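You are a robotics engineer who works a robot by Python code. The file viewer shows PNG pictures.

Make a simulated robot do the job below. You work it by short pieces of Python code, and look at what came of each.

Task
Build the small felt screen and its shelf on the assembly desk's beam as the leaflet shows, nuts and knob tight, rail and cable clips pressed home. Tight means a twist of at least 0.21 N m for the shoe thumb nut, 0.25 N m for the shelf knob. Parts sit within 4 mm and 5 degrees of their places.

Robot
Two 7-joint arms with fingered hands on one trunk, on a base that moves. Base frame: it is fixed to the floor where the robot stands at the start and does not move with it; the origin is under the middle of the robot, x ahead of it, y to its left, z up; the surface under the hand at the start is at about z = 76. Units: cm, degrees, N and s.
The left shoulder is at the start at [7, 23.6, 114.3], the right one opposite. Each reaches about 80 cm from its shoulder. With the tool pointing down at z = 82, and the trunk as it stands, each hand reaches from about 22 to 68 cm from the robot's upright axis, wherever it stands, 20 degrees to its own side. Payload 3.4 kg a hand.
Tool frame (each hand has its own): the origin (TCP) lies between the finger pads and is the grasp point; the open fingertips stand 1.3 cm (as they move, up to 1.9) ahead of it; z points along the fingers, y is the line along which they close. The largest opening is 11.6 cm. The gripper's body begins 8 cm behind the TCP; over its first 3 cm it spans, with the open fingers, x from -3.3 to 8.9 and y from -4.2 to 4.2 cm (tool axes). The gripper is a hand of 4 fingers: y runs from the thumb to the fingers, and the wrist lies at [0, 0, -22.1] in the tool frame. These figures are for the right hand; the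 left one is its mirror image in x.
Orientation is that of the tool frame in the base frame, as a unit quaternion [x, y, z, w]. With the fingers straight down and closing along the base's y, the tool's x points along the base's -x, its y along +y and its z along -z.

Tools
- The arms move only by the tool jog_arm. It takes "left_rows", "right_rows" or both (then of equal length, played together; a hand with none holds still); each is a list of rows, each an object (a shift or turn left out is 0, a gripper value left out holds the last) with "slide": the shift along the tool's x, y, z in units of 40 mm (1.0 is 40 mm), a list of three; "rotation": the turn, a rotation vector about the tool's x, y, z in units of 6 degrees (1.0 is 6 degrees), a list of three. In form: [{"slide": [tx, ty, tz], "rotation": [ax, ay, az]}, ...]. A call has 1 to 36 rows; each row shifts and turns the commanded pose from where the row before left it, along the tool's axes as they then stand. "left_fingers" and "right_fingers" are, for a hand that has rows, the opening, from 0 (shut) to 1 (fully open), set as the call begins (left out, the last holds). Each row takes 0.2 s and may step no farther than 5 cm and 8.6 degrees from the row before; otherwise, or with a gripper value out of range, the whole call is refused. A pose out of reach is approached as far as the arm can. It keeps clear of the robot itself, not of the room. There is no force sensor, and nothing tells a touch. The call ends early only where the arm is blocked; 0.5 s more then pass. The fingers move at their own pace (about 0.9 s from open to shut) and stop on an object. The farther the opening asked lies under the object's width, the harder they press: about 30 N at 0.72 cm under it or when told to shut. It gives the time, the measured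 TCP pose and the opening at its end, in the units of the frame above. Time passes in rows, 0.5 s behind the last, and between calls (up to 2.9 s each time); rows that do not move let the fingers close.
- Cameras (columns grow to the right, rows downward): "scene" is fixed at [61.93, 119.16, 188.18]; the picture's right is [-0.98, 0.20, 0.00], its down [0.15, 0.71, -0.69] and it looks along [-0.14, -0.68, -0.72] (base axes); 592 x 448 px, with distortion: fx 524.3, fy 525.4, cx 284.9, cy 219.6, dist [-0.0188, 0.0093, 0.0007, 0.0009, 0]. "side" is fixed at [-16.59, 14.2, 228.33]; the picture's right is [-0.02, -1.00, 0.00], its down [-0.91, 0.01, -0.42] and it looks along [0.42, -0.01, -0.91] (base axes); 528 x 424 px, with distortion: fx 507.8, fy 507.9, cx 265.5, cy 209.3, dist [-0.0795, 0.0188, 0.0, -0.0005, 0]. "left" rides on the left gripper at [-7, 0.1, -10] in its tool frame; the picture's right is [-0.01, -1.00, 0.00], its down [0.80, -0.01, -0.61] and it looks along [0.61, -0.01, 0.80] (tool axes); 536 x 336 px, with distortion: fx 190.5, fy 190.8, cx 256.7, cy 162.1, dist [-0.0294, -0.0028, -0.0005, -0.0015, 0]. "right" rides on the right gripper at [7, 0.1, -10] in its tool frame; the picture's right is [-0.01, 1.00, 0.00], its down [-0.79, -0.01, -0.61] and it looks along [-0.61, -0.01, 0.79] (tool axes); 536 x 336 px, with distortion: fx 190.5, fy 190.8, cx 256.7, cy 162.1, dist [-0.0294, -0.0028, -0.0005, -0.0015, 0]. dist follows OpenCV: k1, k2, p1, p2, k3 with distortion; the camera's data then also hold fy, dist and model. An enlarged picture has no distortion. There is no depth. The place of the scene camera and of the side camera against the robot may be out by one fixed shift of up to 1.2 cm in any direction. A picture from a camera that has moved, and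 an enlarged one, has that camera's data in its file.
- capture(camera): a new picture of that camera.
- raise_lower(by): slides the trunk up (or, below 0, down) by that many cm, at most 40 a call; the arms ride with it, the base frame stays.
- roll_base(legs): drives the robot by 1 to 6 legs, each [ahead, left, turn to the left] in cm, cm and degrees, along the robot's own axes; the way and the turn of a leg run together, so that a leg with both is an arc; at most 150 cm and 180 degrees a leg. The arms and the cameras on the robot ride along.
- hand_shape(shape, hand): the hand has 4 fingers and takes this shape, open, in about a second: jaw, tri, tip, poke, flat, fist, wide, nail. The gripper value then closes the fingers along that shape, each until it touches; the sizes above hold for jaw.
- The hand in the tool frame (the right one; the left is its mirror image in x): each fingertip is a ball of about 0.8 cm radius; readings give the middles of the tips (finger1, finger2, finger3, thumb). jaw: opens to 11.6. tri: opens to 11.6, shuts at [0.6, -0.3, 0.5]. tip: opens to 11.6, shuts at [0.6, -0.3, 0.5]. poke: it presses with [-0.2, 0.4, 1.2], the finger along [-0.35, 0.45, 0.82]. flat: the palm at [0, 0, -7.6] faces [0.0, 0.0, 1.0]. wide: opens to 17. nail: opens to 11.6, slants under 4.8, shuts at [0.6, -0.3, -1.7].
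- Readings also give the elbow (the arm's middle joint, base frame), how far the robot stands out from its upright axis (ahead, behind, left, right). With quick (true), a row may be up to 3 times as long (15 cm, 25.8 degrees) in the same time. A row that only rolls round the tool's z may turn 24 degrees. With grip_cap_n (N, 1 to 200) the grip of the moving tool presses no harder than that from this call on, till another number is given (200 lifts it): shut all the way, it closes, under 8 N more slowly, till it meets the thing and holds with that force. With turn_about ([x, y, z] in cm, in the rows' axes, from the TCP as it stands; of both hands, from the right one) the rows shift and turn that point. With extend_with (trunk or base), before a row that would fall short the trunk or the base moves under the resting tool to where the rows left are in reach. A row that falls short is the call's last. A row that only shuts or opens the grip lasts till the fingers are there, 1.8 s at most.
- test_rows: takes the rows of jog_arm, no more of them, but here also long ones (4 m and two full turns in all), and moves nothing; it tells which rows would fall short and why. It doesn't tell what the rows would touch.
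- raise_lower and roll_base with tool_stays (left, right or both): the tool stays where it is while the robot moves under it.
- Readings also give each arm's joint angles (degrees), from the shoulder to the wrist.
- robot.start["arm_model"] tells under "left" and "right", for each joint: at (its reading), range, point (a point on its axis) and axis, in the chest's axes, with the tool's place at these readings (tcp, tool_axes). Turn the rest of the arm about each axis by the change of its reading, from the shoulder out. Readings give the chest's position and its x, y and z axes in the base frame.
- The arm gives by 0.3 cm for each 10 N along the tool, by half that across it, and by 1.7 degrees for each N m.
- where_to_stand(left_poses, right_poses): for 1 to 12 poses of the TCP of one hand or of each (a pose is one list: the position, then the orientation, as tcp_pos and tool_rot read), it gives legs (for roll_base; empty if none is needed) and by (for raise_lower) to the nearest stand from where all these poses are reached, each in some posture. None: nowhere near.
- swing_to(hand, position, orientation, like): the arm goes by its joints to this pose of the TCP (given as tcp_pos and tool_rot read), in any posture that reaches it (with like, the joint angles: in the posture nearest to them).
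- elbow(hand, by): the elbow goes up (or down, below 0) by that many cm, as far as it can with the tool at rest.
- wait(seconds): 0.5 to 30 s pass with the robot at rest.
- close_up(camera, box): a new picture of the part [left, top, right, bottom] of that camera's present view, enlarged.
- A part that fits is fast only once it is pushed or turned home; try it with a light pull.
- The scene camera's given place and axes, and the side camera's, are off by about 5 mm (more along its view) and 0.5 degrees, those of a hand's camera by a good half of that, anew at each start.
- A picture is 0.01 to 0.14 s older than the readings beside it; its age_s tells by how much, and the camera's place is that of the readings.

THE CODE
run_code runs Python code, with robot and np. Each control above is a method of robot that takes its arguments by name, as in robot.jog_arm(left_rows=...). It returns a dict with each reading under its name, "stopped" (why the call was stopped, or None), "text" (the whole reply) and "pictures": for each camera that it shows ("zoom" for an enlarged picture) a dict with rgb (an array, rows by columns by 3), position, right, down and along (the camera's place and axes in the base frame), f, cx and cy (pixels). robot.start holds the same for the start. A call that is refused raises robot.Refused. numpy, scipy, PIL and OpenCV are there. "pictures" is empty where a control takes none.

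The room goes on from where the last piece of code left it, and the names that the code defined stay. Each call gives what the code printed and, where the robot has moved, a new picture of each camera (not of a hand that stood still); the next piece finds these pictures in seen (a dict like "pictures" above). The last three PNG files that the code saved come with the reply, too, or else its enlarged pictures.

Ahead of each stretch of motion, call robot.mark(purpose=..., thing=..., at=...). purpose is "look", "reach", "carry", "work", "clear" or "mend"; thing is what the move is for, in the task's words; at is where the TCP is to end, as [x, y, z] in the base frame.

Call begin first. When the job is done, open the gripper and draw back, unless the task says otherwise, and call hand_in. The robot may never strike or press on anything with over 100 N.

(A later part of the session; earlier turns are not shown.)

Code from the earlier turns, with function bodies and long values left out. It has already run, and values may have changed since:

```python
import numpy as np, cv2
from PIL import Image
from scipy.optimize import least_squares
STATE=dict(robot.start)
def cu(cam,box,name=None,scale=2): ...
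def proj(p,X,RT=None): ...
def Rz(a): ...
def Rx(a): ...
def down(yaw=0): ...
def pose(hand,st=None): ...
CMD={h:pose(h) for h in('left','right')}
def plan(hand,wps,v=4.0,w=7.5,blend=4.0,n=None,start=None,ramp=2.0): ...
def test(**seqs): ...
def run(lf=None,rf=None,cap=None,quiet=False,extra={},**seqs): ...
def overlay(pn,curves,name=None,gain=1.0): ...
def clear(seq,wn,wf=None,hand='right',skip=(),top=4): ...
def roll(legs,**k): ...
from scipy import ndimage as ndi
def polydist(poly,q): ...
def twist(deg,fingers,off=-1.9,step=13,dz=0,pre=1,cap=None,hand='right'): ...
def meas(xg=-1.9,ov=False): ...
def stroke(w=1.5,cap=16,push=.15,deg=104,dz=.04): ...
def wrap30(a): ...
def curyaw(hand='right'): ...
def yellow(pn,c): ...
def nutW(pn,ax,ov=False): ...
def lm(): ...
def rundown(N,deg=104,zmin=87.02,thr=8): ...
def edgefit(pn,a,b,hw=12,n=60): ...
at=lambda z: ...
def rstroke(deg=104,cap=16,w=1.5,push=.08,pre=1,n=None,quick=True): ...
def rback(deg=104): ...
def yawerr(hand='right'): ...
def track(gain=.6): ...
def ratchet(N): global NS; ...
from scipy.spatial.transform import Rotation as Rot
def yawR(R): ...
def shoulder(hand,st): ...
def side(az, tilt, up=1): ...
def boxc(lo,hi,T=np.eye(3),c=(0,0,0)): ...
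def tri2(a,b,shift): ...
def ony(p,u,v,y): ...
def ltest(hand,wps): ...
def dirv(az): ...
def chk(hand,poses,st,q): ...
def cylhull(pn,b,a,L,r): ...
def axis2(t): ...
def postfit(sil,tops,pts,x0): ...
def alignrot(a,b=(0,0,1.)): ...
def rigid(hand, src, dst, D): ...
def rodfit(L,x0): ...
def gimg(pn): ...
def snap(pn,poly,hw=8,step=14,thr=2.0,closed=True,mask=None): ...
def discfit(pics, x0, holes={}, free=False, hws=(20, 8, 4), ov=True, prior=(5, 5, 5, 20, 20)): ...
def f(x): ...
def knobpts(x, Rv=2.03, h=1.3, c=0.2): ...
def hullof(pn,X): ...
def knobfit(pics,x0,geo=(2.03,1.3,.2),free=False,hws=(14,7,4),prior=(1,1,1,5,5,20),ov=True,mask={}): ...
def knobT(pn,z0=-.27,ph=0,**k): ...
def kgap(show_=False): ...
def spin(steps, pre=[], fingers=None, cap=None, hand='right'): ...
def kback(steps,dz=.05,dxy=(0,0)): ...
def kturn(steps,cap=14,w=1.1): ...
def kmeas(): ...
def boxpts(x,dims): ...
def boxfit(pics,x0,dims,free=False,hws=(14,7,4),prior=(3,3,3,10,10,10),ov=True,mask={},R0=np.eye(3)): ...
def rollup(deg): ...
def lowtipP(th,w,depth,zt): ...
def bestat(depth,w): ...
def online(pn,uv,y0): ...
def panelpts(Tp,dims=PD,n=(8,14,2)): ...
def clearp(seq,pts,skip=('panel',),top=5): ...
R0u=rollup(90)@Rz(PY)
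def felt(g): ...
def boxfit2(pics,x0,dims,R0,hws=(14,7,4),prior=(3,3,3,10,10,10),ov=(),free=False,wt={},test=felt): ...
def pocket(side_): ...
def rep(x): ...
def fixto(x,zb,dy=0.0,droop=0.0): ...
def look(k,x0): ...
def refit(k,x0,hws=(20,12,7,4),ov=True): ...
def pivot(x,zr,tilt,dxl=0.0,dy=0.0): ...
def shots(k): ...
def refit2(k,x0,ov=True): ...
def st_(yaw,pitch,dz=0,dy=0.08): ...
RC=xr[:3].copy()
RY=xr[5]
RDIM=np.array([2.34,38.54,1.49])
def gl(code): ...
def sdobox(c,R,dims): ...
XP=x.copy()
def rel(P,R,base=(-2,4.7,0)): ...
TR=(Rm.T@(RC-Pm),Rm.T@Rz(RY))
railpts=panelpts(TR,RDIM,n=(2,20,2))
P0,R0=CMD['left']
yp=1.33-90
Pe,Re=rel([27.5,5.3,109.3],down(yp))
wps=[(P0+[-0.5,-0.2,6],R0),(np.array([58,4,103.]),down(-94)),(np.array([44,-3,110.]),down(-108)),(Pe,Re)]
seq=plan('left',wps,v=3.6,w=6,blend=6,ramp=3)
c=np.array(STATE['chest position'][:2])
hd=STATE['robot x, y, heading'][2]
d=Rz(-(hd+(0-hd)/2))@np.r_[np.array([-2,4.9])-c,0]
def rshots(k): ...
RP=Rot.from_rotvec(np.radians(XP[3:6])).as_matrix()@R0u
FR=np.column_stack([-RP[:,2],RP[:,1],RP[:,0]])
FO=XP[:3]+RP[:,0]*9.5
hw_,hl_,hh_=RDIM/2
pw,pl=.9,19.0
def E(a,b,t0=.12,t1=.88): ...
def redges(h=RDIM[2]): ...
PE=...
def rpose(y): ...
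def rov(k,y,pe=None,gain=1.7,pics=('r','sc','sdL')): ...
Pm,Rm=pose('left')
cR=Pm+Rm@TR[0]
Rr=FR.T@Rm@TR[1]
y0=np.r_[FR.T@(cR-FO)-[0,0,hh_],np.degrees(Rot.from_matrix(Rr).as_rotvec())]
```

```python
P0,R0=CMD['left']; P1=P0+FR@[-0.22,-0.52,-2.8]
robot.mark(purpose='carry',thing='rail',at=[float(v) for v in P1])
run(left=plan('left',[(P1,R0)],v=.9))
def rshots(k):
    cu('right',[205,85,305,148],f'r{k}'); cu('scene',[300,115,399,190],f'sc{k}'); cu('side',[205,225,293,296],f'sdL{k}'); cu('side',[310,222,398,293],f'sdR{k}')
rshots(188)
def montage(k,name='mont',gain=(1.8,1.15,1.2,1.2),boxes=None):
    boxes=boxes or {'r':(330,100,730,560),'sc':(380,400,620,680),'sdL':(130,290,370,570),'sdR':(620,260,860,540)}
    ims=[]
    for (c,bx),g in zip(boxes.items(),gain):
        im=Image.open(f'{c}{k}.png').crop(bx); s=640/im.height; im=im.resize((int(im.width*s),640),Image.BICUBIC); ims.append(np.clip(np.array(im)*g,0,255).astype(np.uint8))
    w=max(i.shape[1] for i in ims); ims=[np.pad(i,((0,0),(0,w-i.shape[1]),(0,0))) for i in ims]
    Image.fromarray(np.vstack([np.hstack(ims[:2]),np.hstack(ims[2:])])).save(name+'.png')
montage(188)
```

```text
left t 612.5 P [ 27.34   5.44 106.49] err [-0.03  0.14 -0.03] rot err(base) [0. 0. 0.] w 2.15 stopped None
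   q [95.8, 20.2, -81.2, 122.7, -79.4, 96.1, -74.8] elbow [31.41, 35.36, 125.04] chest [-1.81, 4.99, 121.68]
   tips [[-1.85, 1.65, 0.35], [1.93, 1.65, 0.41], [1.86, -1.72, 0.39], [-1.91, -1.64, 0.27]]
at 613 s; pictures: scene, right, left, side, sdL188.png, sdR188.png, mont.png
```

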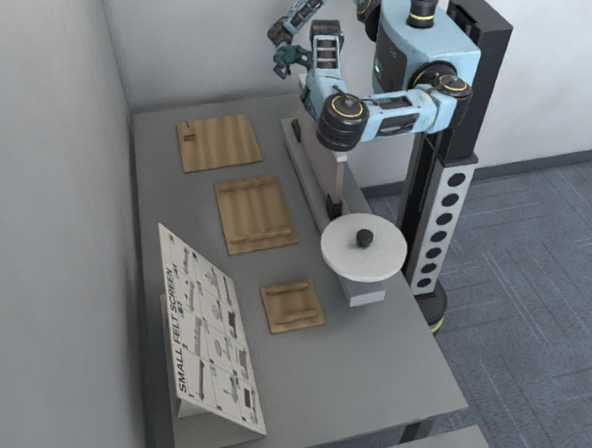

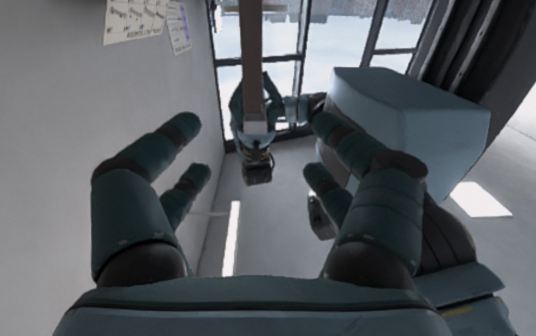

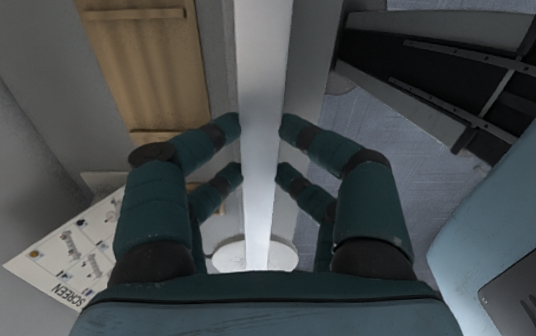

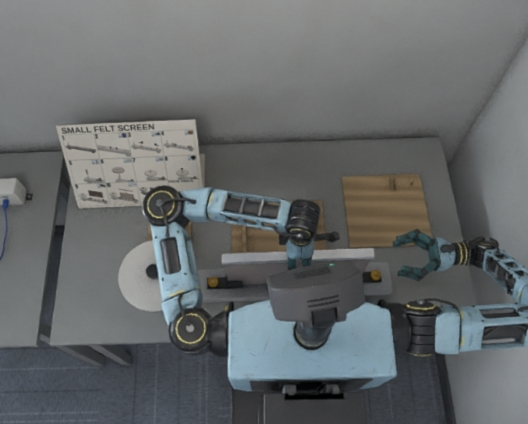

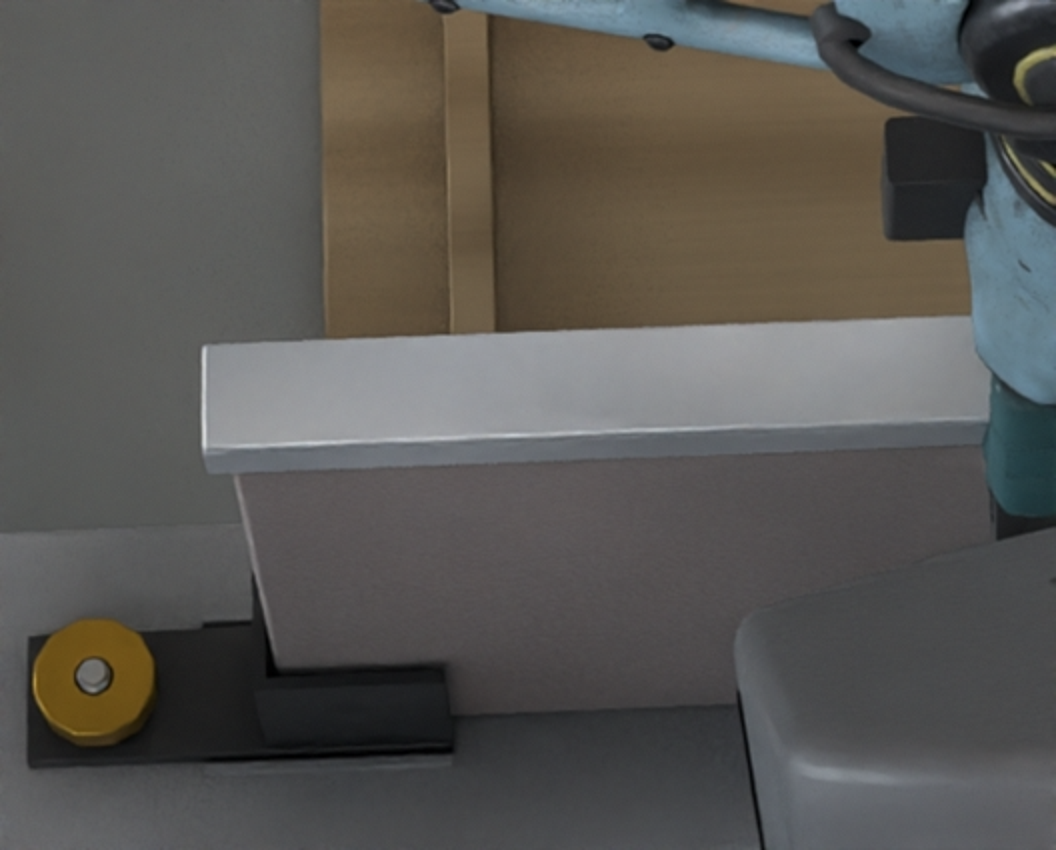

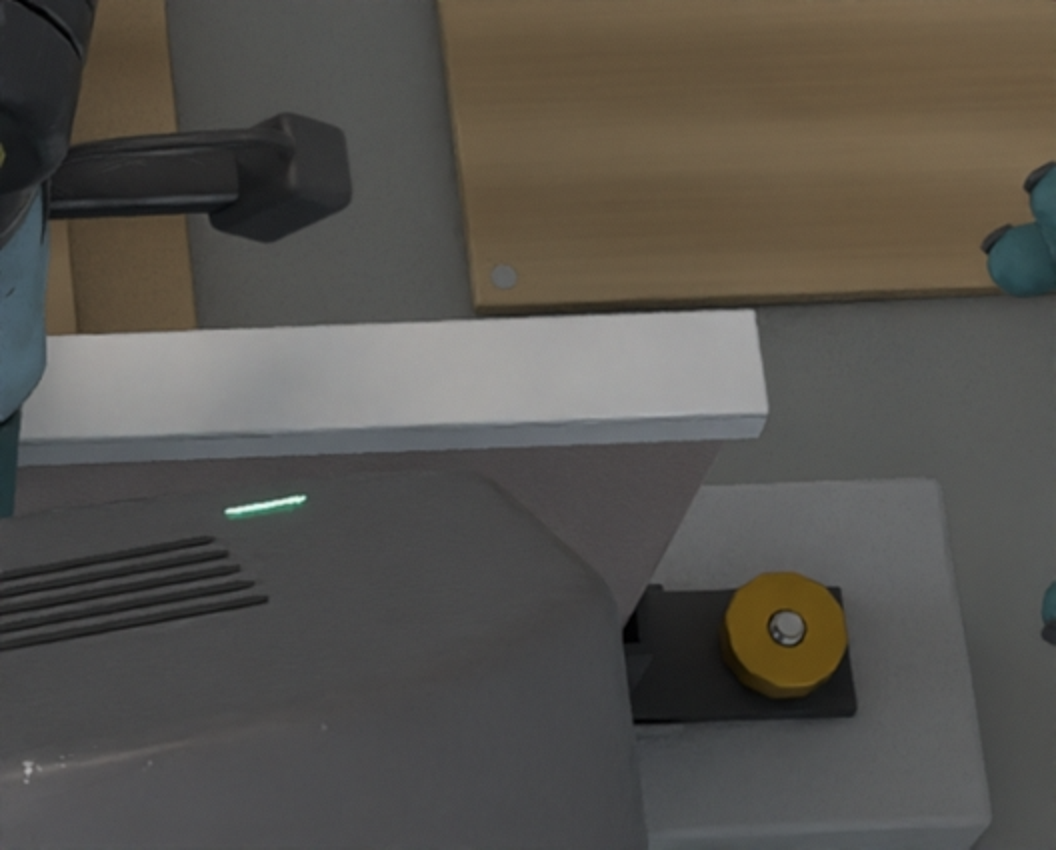

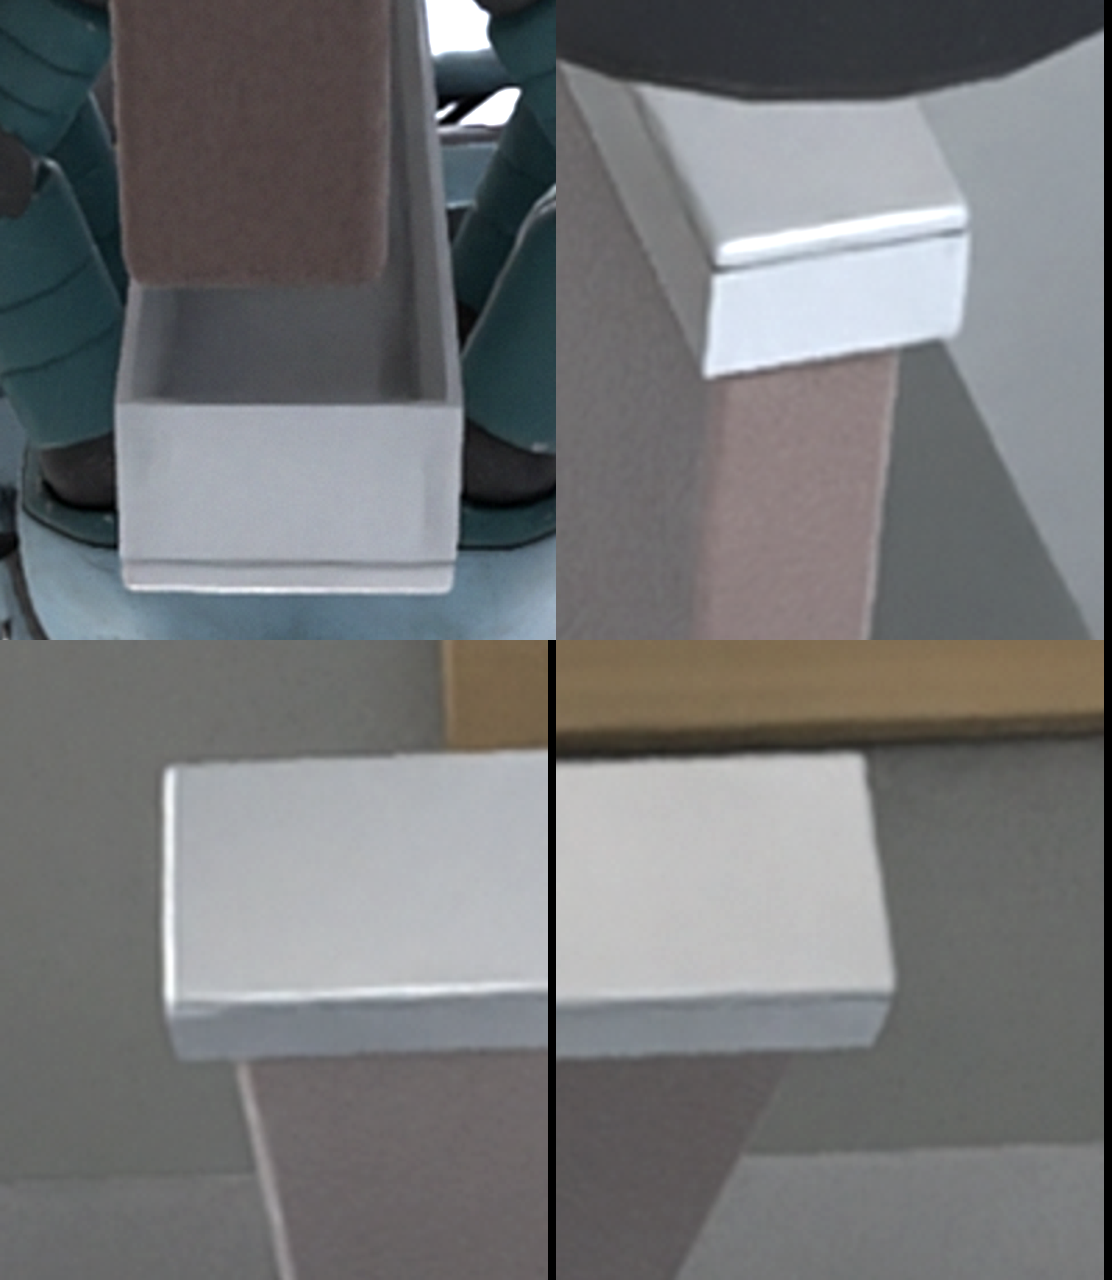

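```python
def esnap(pn,a,b,hw=6,n=10,thr=1.0):
    g=gimg(pn); a=np.array(a);b=np.array(b); d=(b-a)/np.linalg.norm(b-a); nn=np.array([-d[1],d[0]]); t=np.arange(-hw,hw+.01,.25); out=[]
    for k in np.linspace(0,1,n):
        p=a+(b-a)*k; q=p+t[:,None,None]*nn+np.arange(-2,3)[None,:,None]*d
        v=np.stack([ndi.map_coordinates(g[...,c],[q[...,1],q[...,0]],order=1,mode='nearest').mean(1) for c in range(3)],1); v=ndi.gaussian_filter1d(v,3,axis=0); gr=np.linalg.norm(np.gradient(v,axis=0),axis=1)*4/1.73; j=gr.argmax()
        if gr[j]<thr or j in(0,len(t)-1): continue
        w=np.where(np.abs(t-t[j])<2.1,gr,0)**2; out.append(p+nn*(w@t)/w.sum())
    return np.array(out).reshape(-1,2)
def efit(k,edges,y0,free,hws=(12,6,4),prior=1.0,verbose=True):
    y=np.array(y0,float); free=np.array(free)
    def W(y,X): Rr,t=rpose(y); return FO+(t+np.array(X)@Rr.T)@FR.T
    for hw in hws:
        obs=[]
        for c,L in edges.items():
            for e in L:
                uv=proj(f'{c}{k}',W(y,e)); q=esnap(f'{c}{k}',uv[0],uv[1],hw)
                if len(q): obs.append((c,e,q))
        def res(y):
            o=[]
            for c,e,q in obs:
                uv=proj(f'{c}{k}',W(y,e)); d=uv[1]-uv[0]; d/=np.linalg.norm(d); o.append((q-uv[0])@[-d[1],d[0]])
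            return o
        def f(z): yy=y.copy(); yy[free]=z; return np.concatenate(res(yy)+[(z-np.array(y0)[free])/prior])
        y[free]=least_squares(f,y[free],loss='soft_l1',f_scale=1).x
    if verbose: print(y.round(2),[(c,round(float(np.median(r_)),1)) for (c,e,q),r_ in zip(obs,res(y))])
    return y
# panel as each camera sees it
pr=efit(188,{'r':PE['r']},np.zeros(6),[0,2]); ps=efit(188,{'sc':PE['sc']},np.zeros(6),[0]); pd_=efit(188,{'sdL':PE['sdL'],'sdR':PE['sdR']},np.zeros(6),[1])
ED=redges()
yr=efit(188,{'r':ED['r']},[-.2,0,.6,0,0,0],[0,2,4],hws=(20,10,5)); ys=efit(188,{'sc':ED['sc']},[-.1,0.05,.5,0,0,0],[0,2,4]); yd=efit(188,{'sdL':ED['sdL'],'sdR':ED['sdR']},[-.1,0,.5,0,0,0],[0,1,5])
ya=efit(188,{c:ED[c] for c in('sc','sdL','sdR')},[-.1,0,.5,0,0,0],[0,1,2,4,5])
rov(188,ya,gain=1.2,pics=('r','sc','sdR'))
```

```text
[ 0.09  0.   -0.05  0.    0.    0.  ] [('r', 0.2), ('r', 0.8), ('r', -0.7)]
[-0.  0.  0.  0.  0.  0.] [('sc', 0.7), ('sc', -2.3)]
[ 0.   -0.08  0.    0.    0.    0.  ] [('sdL', -0.4), ('sdR', 3.1)]
[-0.13  0.    0.68  0.    0.24  0.  ] [('r', 0.2), ('r', -3.4), ('r', 3.4), ('r', -0.5)]
[-0.1   0.05  0.39  0.    0.2   0.  ] [('sc', 0.5), ('sc', 1.4), ('sc', -1.1), ('sc', -0.4)]
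[-0.08  0.03  0.5   0.    0.    0.15] [('sdL', -0.7), ('sdL', 0.8), ('sdL', -2.0), ('sdR', 1.2), ('sdR', -1.0), ('sdR', 2.3)]
[-0.07  0.06  0.41  0.    1.93  0.15] [('sc', 0.1), ('sc', 1.4), ('sc', -1.5), ('sc', -0.3), ('sdL', -0.2), ('sdL', 0.4), ('sdL', -1.0), ('sdR', 0.7), ('sdR', -0.7), ('sdR', 2.8)]
at 613 s; pictures: ov_r188.png, ov_sc188.png, ov_sdR188.png
```

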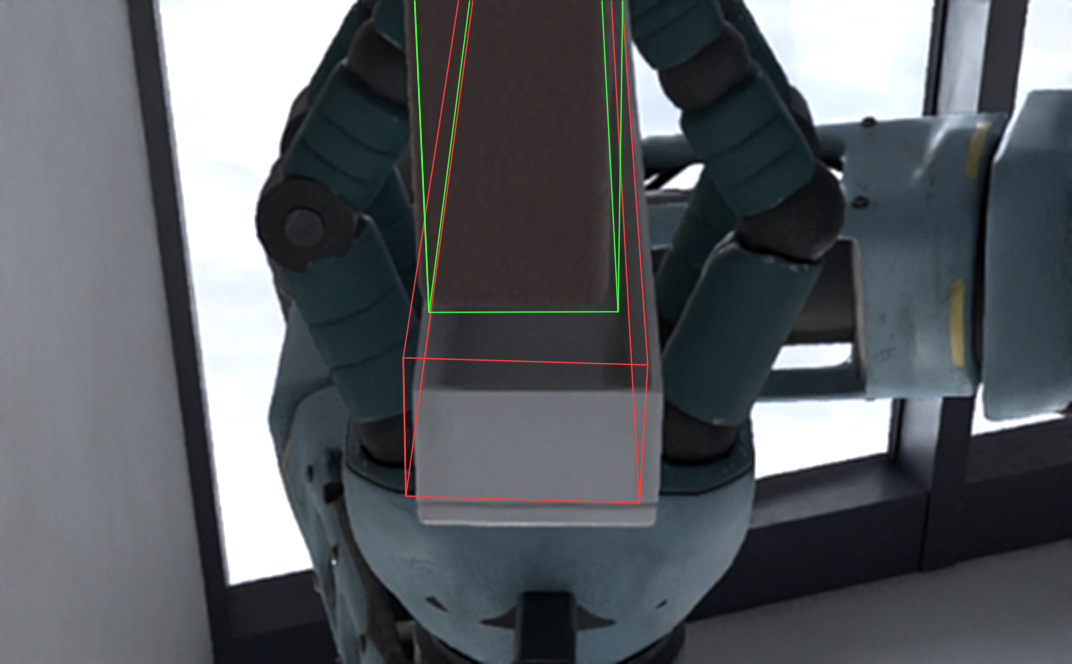

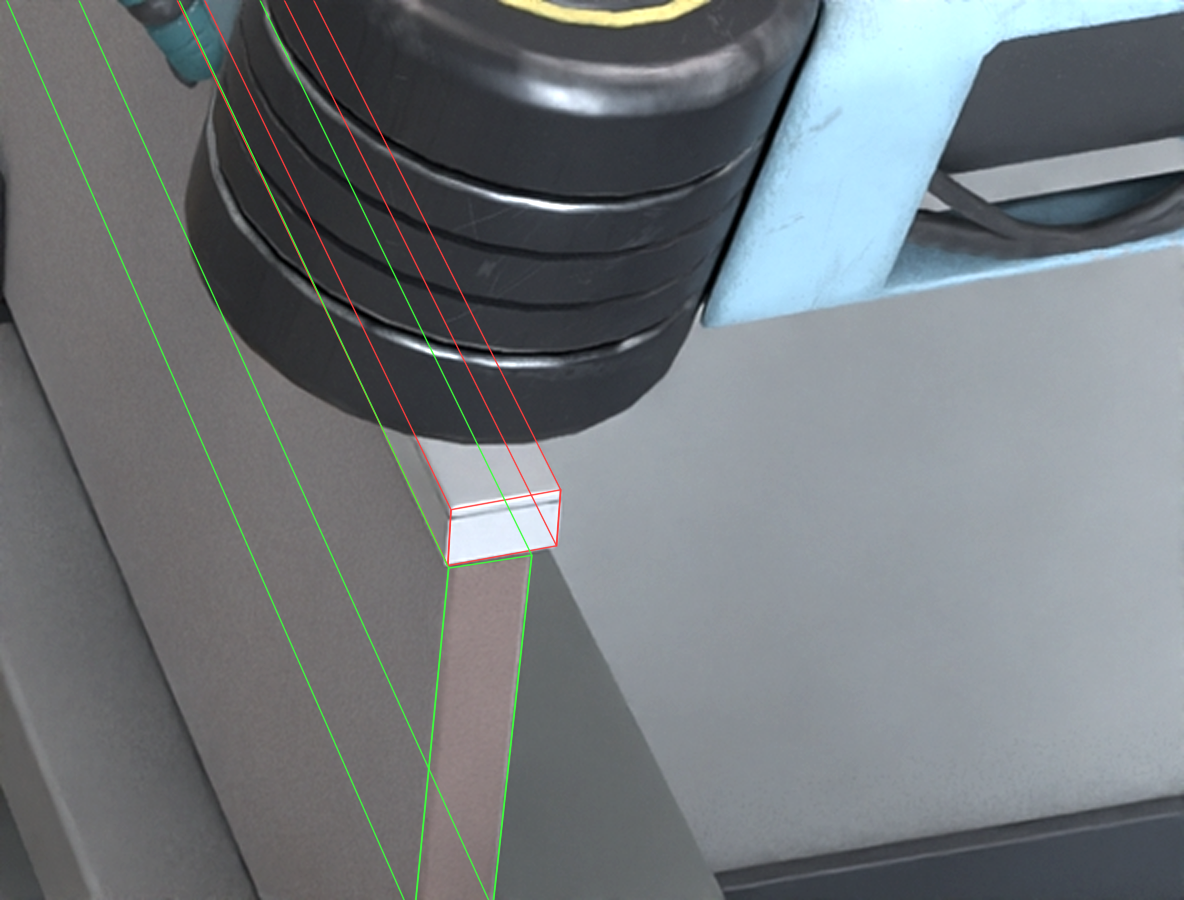

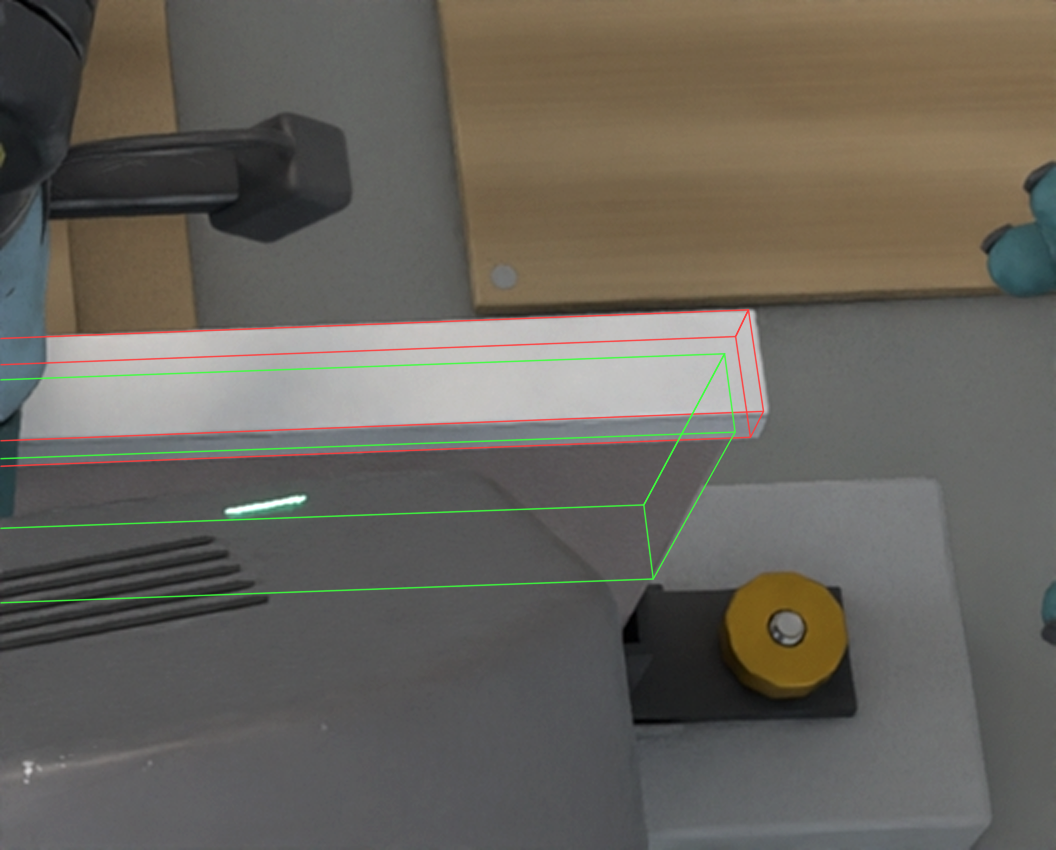

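```python
RDIM=np.array([2.40,38.6,1.5]); hw_,hl_,hh_=RDIM/2
def yprof(pn,xx,zz,s,avg):
    ys=np.arange(18.4,19.9,.02); g=gimg(pn); V=0
    for dx,dz in avg:
        X=FO+np.stack([np.full_like(ys,xx+dx),s*ys,np.full_like(ys,zz+dz)],1)@FR.T; uv=proj(pn,X)
        V=V+np.stack([ndi.map_coordinates(g[...,c],[uv[:,1],uv[:,0]],order=1) for c in range(3)],1)/len(avg)
    return ys,V
def edges1(ys,V):
    gr=np.linalg.norm(np.gradient(ndi.gaussian_filter1d(V,1,axis=0),axis=0),axis=1); pk=[i for i in range(2,len(ys)-2) if gr[i]>gr[i-1] and gr[i]>=gr[i+1] and gr[i]>.3*gr.max()]
    return [(round(float(ys[i]),2),round(float(gr[i]),1)) for i in pk]
def ymeas(k,zl,zr,xl,xr_):
    for pn,s,z0,x0 in((f'sdL{k}',1,zl,xl),(f'sdR{k}',-1,zr,xr_)):
        print(pn,'panel',edges1(*yprof(pn,-.75,-2.,s,[(0,-d) for d in np.linspace(0,2,12)])),'rail top',edges1(*yprof(pn,x0,z0+1.42,s,[(d,0) for d in np.linspace(-.8,.8,12)])),'rail side',edges1(*yprof(pn,x0-1.2,z0+.7,s,[(0,d) for d in np.linspace(-.3,.3,6)])))
ymeas(188,.39,.68,-.1,-.2)
```

```text
sdL188 panel [(18.82, 10.6), (18.94, 13.3)] rail top [(19.26, 20.2), (19.36, 37.4)] rail side [(19.34, 7.8)]
sdR188 panel [(18.98, 3.0)] rail top [(19.28, 22.2)] rail side [(19.24, 10.4)]
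at 613 s; pictures: none, as the robot has not moved
```

```python
P0,R0=CMD['left']; P1=P0+FR@[0.16,-0.06,-0.3]; R1=Rx(0.25)@Rz(0.18)@R0
robot.mark(purpose='carry',thing='rail',at=[float(v) for v in P1])
run(left=plan('left',[(P1,R1)],n=2))
def rmeas(k,z0=.3,x0=0.):
    ED=redges()
    pr=efit(k,{'r':PE['r'][1:]},np.zeros(6),[0],verbose=False); ps=efit(k,{'sc':PE['sc']},np.zeros(6),[0],verbose=False)
    yr=efit(k,{'r':ED['r']},[x0+.09,0,z0,0,0,0],[0,2,4],hws=(24,10,5)); ys=efit(k,{'sc':ED['sc']},[x0,0.0,z0,0,0,0],[0,2,4])
    print('right end dx %.2f z %.2f | left end dx %.2f z %.2f | panel x r %.2f l %.2f'%(yr[0]-pr[0],yr[2],ys[0]-ps[0],ys[2],pr[0]-.09,ps[0]))
    ymeas(k,ys[2],yr[2],ys[0],yr[0]-.09); montage(k)
rshots(189); rmeas(189)
```

```text
left t 613.3 P [ 27.49   5.52 106.15] err [-0.04  0.27 -0.07] rot err(base) [-0.25  0.   -0.18] w 2.15 stopped None
   q [95.6, 20.2, -81.5, 122.5, -79.8, 95.9, -75.1] elbow [31.46, 35.18, 125.0] chest [-1.8, 4.98, 121.68]
   tips [[-1.85, 1.65, 0.35], [1.93, 1.65, 0.41], [1.86, -1.72, 0.39], [-1.91, -1.64, 0.27]]
[0.02 0.   0.54 0.   0.83 0.  ] [('r', 0.0), ('r', -1.5), ('r', 1.5), ('r', -0.1)]
[0.12 0.   0.27 0.   1.44 0.  ] [('sc', -0.3), ('sc', -2.6), ('sc', 1.6), ('sc', 0.0)]
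right end dx -0.06 z 0.54 | left end dx 0.12 z 0.27 | panel x r -0.01 l -0.00
sdL189 panel [(18.82, 11.3), (18.94, 15.0)] rail top [(19.2, 19.3), (19.32, 38.0)] rail side [(19.3, 6.6)]
sdR189 panel [(18.98, 2.6)] rail top [(19.32, 22.0)] rail side [(19.26, 9.9)]
at 613 s; pictures: scene, side, sdL189.png, sdR189.png, mont.png
```

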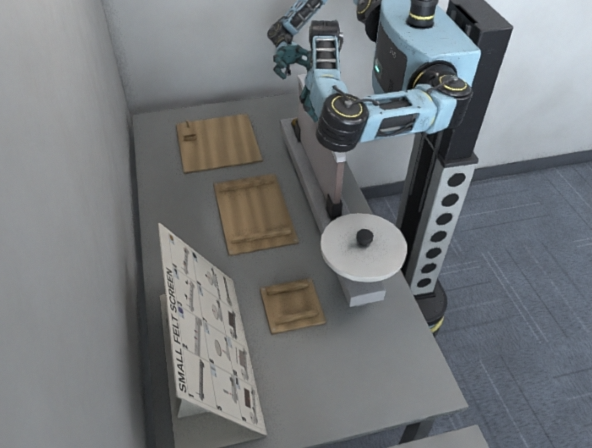

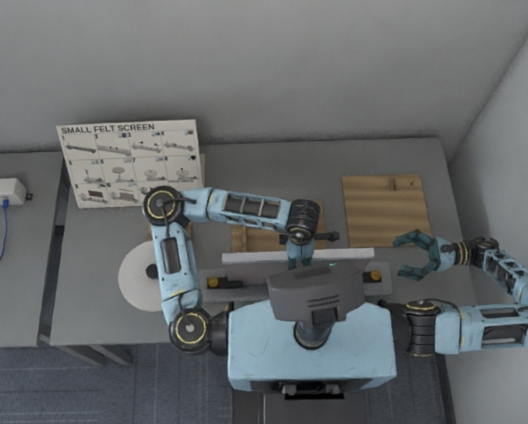

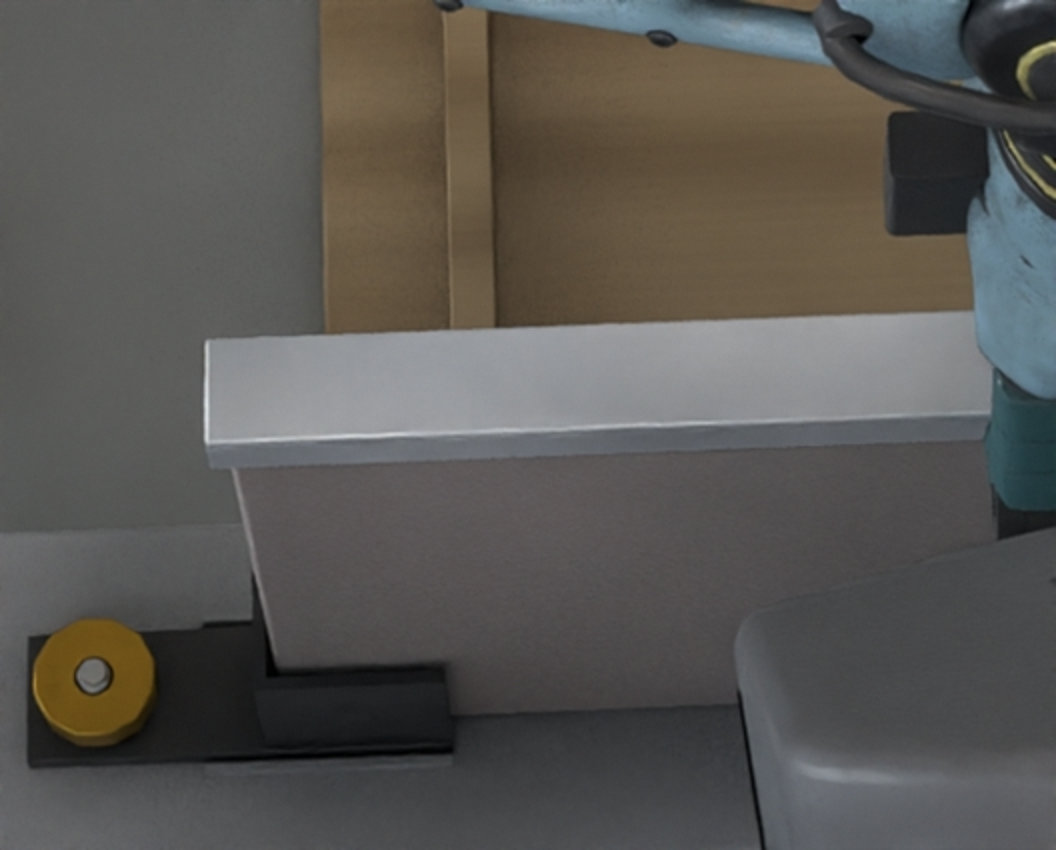

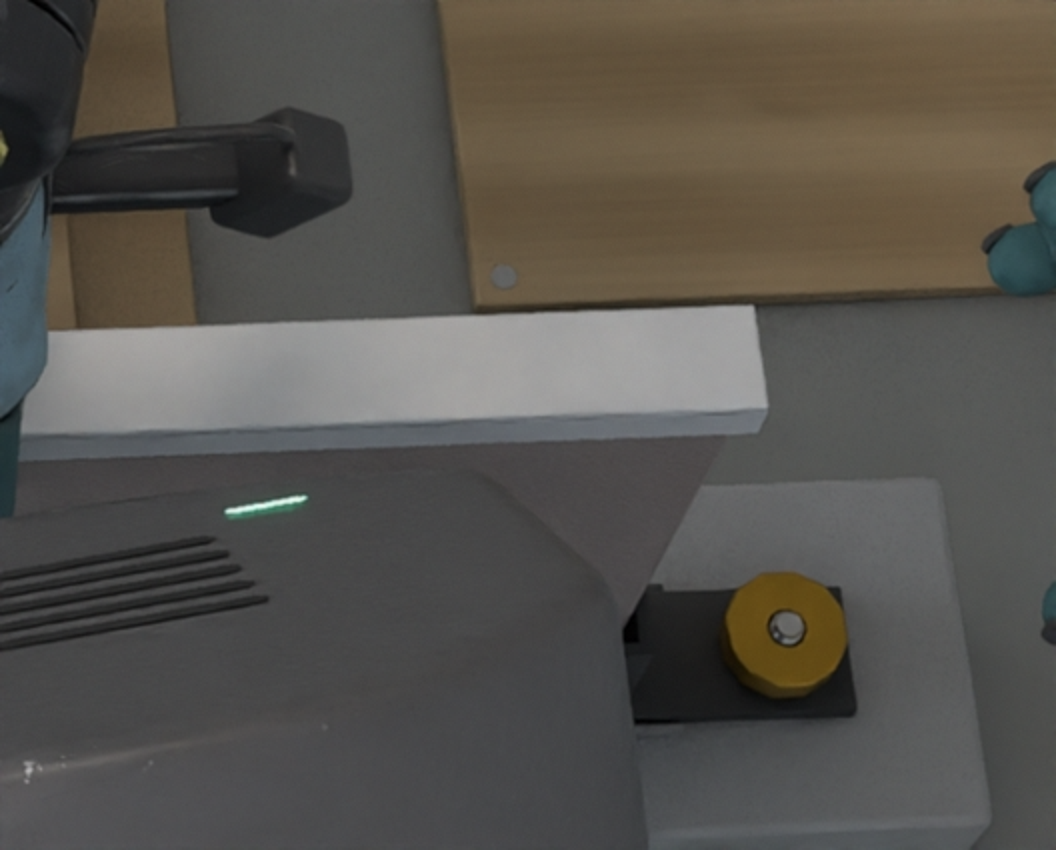

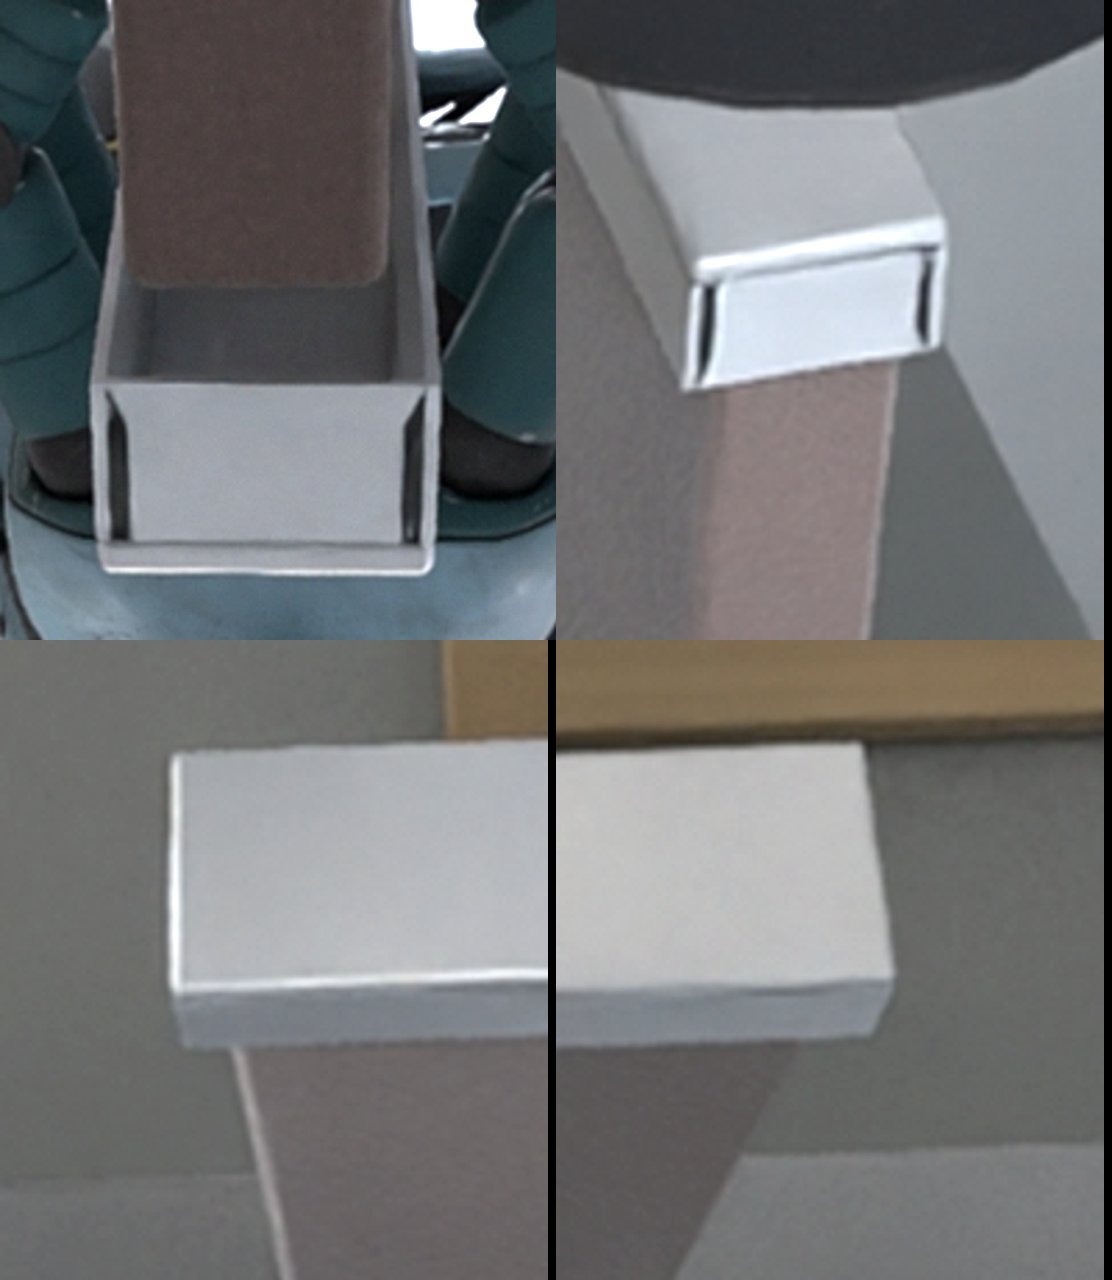

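```python
P0,R0=CMD['left']; R1=Rx(0.1)@Rz(0.2)@R0
seq=[(P0+FR@[-0.03,-0.03,-d],R1) for d in(.15,.35,.6,.85,1.1)]
robot.mark(purpose='carry',thing='rail',at=[float(v) for v in seq[-1][0]])
run(left=seq)
rshots(190); montage(190)
```

```text
left t 614.6 P [ 27.53   5.3  105.12] err [ 0.03  0.08 -0.  ] rot err(base) [0.14 0.   0.27] w 2.15 stopped None
   q [94.8, 19.9, -83.0, 122.6, -81.3, 95.3, -74.5] elbow [31.56, 35.21, 124.72] chest [-1.8, 4.98, 121.68]
   tips [[-1.85, 1.65, 0.35], [1.93, 1.65, 0.41], [1.86, -1.72, 0.39], [-1.91, -1.64, 0.27]]
at 615 s; pictures: scene, left, side, sdL190.png, sdR190.png, mont.png
```

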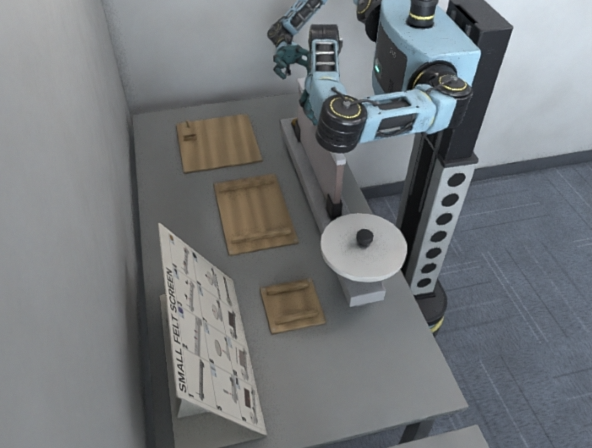

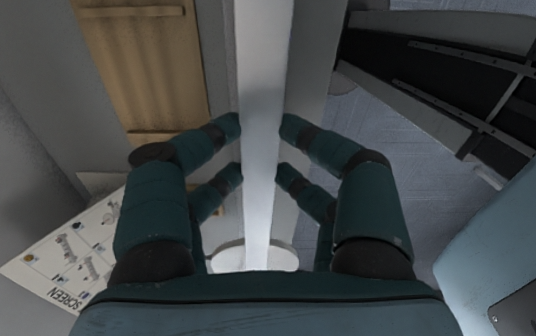

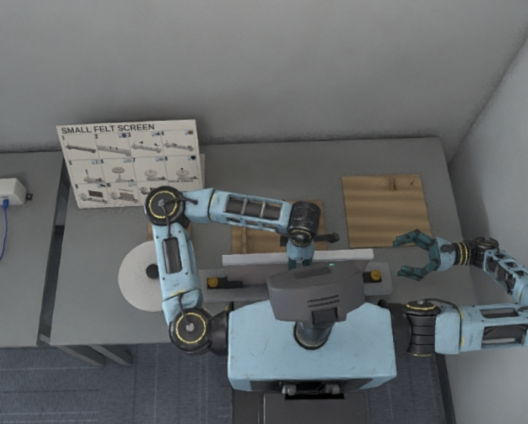

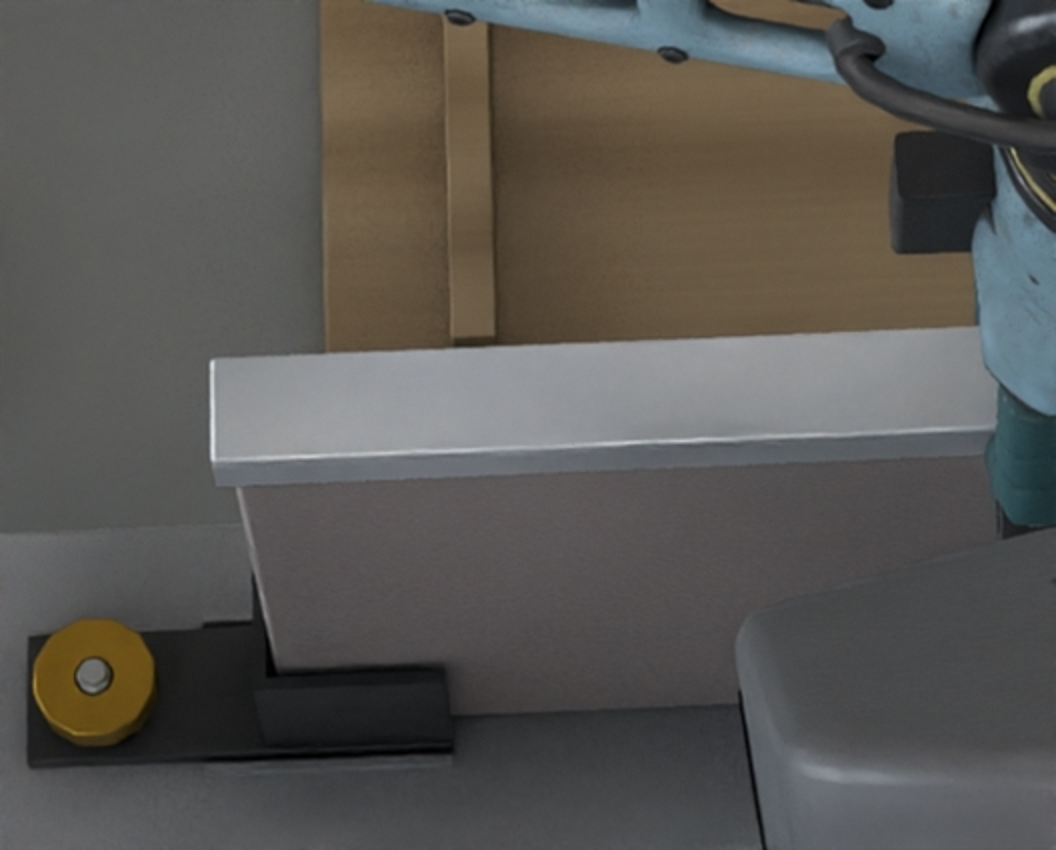

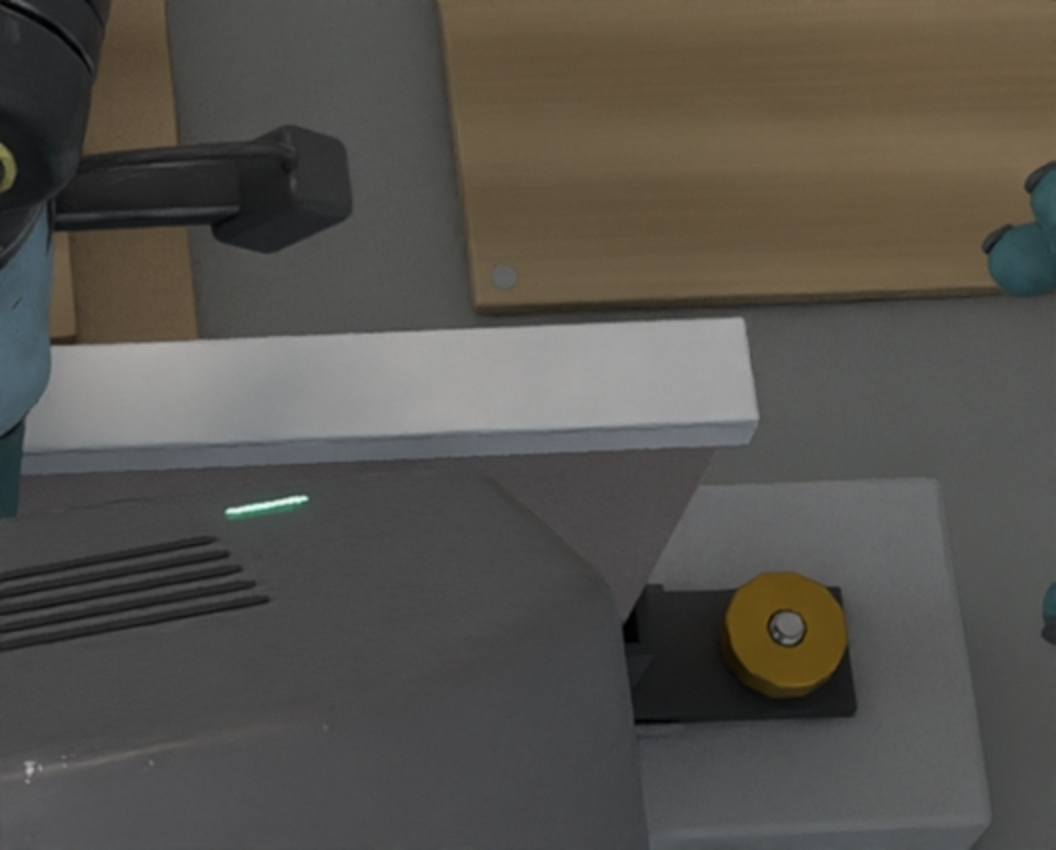

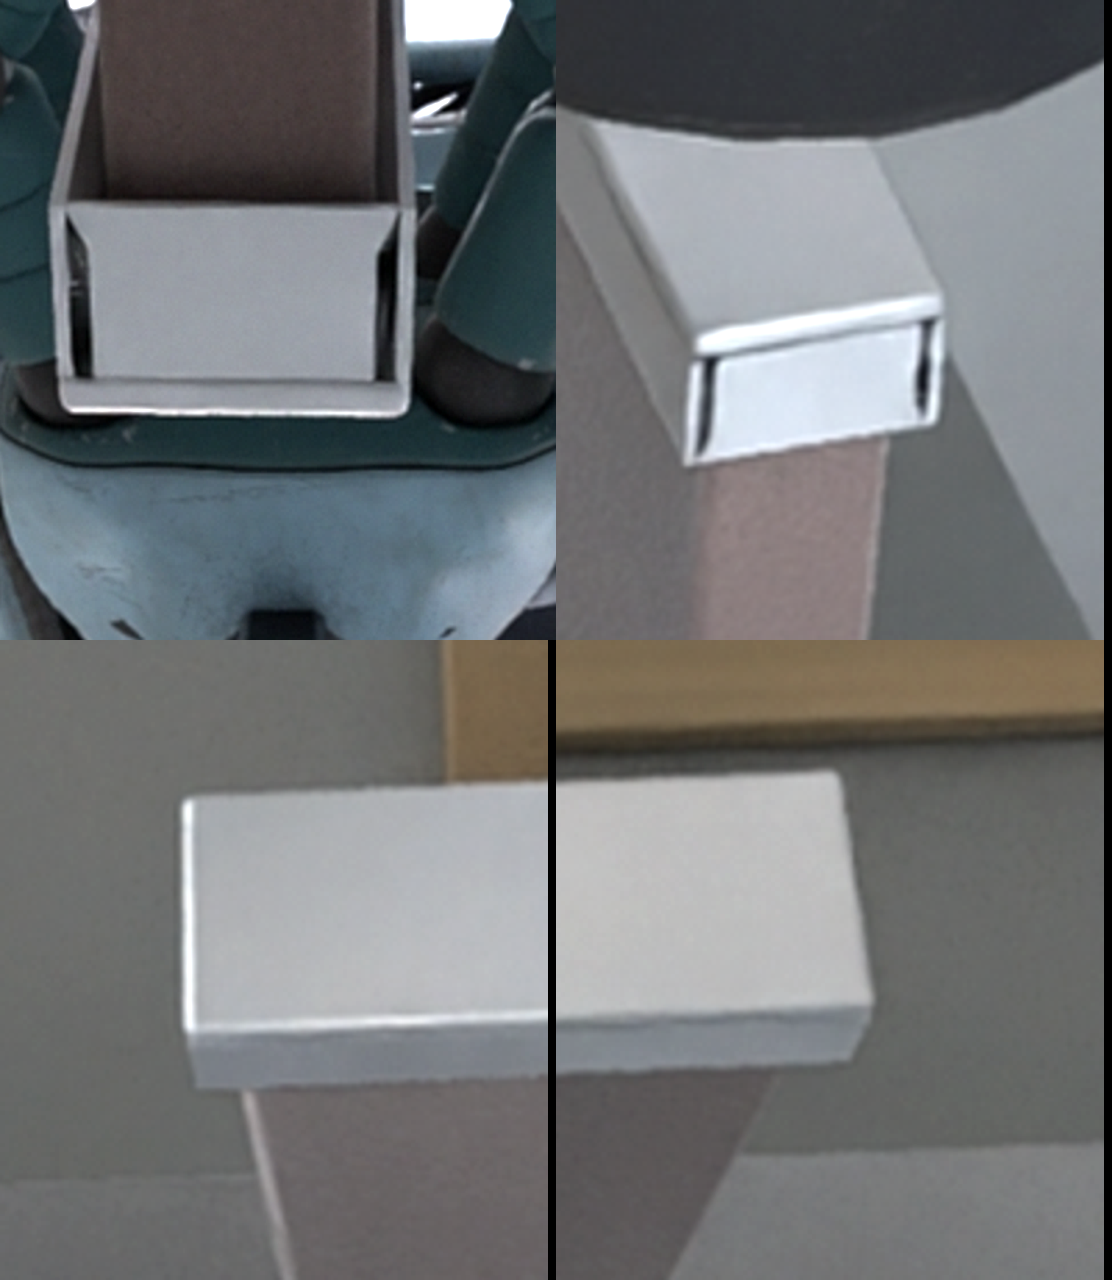

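```python
def zmeas(k,z0,x0=.1):
    ED=redges()
    yr=efit(k,{'r':ED['r']},[x0+.2,0,z0,0,0,0],[0,2,4],hws=(24,10,5)); ys=efit(k,{'sc':ED['sc']},[x0,0.0,z0,0,0,0],[0,2,4])
    print('right x %.2f z %.2f | left x %.2f z %.2f'%(yr[0]-.09,yr[2],ys[0],ys[2])); return yr,ys
zmeas(190,-.65)
P0,R0=CMD['left']; R1=Rz(-0.15)@R0
seq=[(P0+FR@[-0.08,0,-d],R1) for d in(.3,.6,.9,1.2,1.5,1.7,1.7)]
robot.mark(purpose='work',thing='rail',at=[float(v) for v in P0-[0,0,.65]])
run(left=seq)
rshots(191); zmeas(191,-1.25); montage(191,boxes={'r':(330,0,730,460),'sc':(380,440,620,720),'sdL':(130,290,370,570),'sdR':(620,260,860,540)})
```

```text
[ 0.24  0.   -0.74  0.    0.71  0.  ] [('r', -0.8), ('r', -1.6), ('r', 1.5), ('r', 1.6)]
[ 0.05  0.   -0.62  0.    2.13  0.  ] [('sc', -0.6), ('sc', -2.4), ('sc', 1.5), ('sc', 0.2)]
right x 0.15 z -0.74 | left x 0.05 z -0.62
left t 616.2 P [ 27.48   5.26 104.48] err [0.07 0.05 1.06] rot err(base) [ 0.14 -0.48  0.42] w 2.39 stopped None
   q [94.2, 19.8, -83.8, 122.8, -82.7, 94.8, -74.5] elbow [31.54, 35.27, 124.29] chest [-1.99, 5.1, 121.77]
   tips [[-1.85, 1.65, 0.35], [1.93, 1.65, 0.41], [1.86, -1.72, 0.39], [-1.82, -1.66, 0.29]]
[ 0.09  0.   -1.18  0.   -0.25  0.  ] [('r', -0.4), ('r', -1.0), ('r', 1.1), ('r', 0.2)]
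[-0.04  0.   -1.08  0.    1.29  0.  ] [('sc', 0.2), ('sc', 0.5), ('sc', 0.3), ('sc', -0.7)]
right x 0.00 z -1.18 | left x -0.04 z -1.08
at 616 s; pictures: scene, right, left, side, sdL191.png, sdR191.png, mont.png
```

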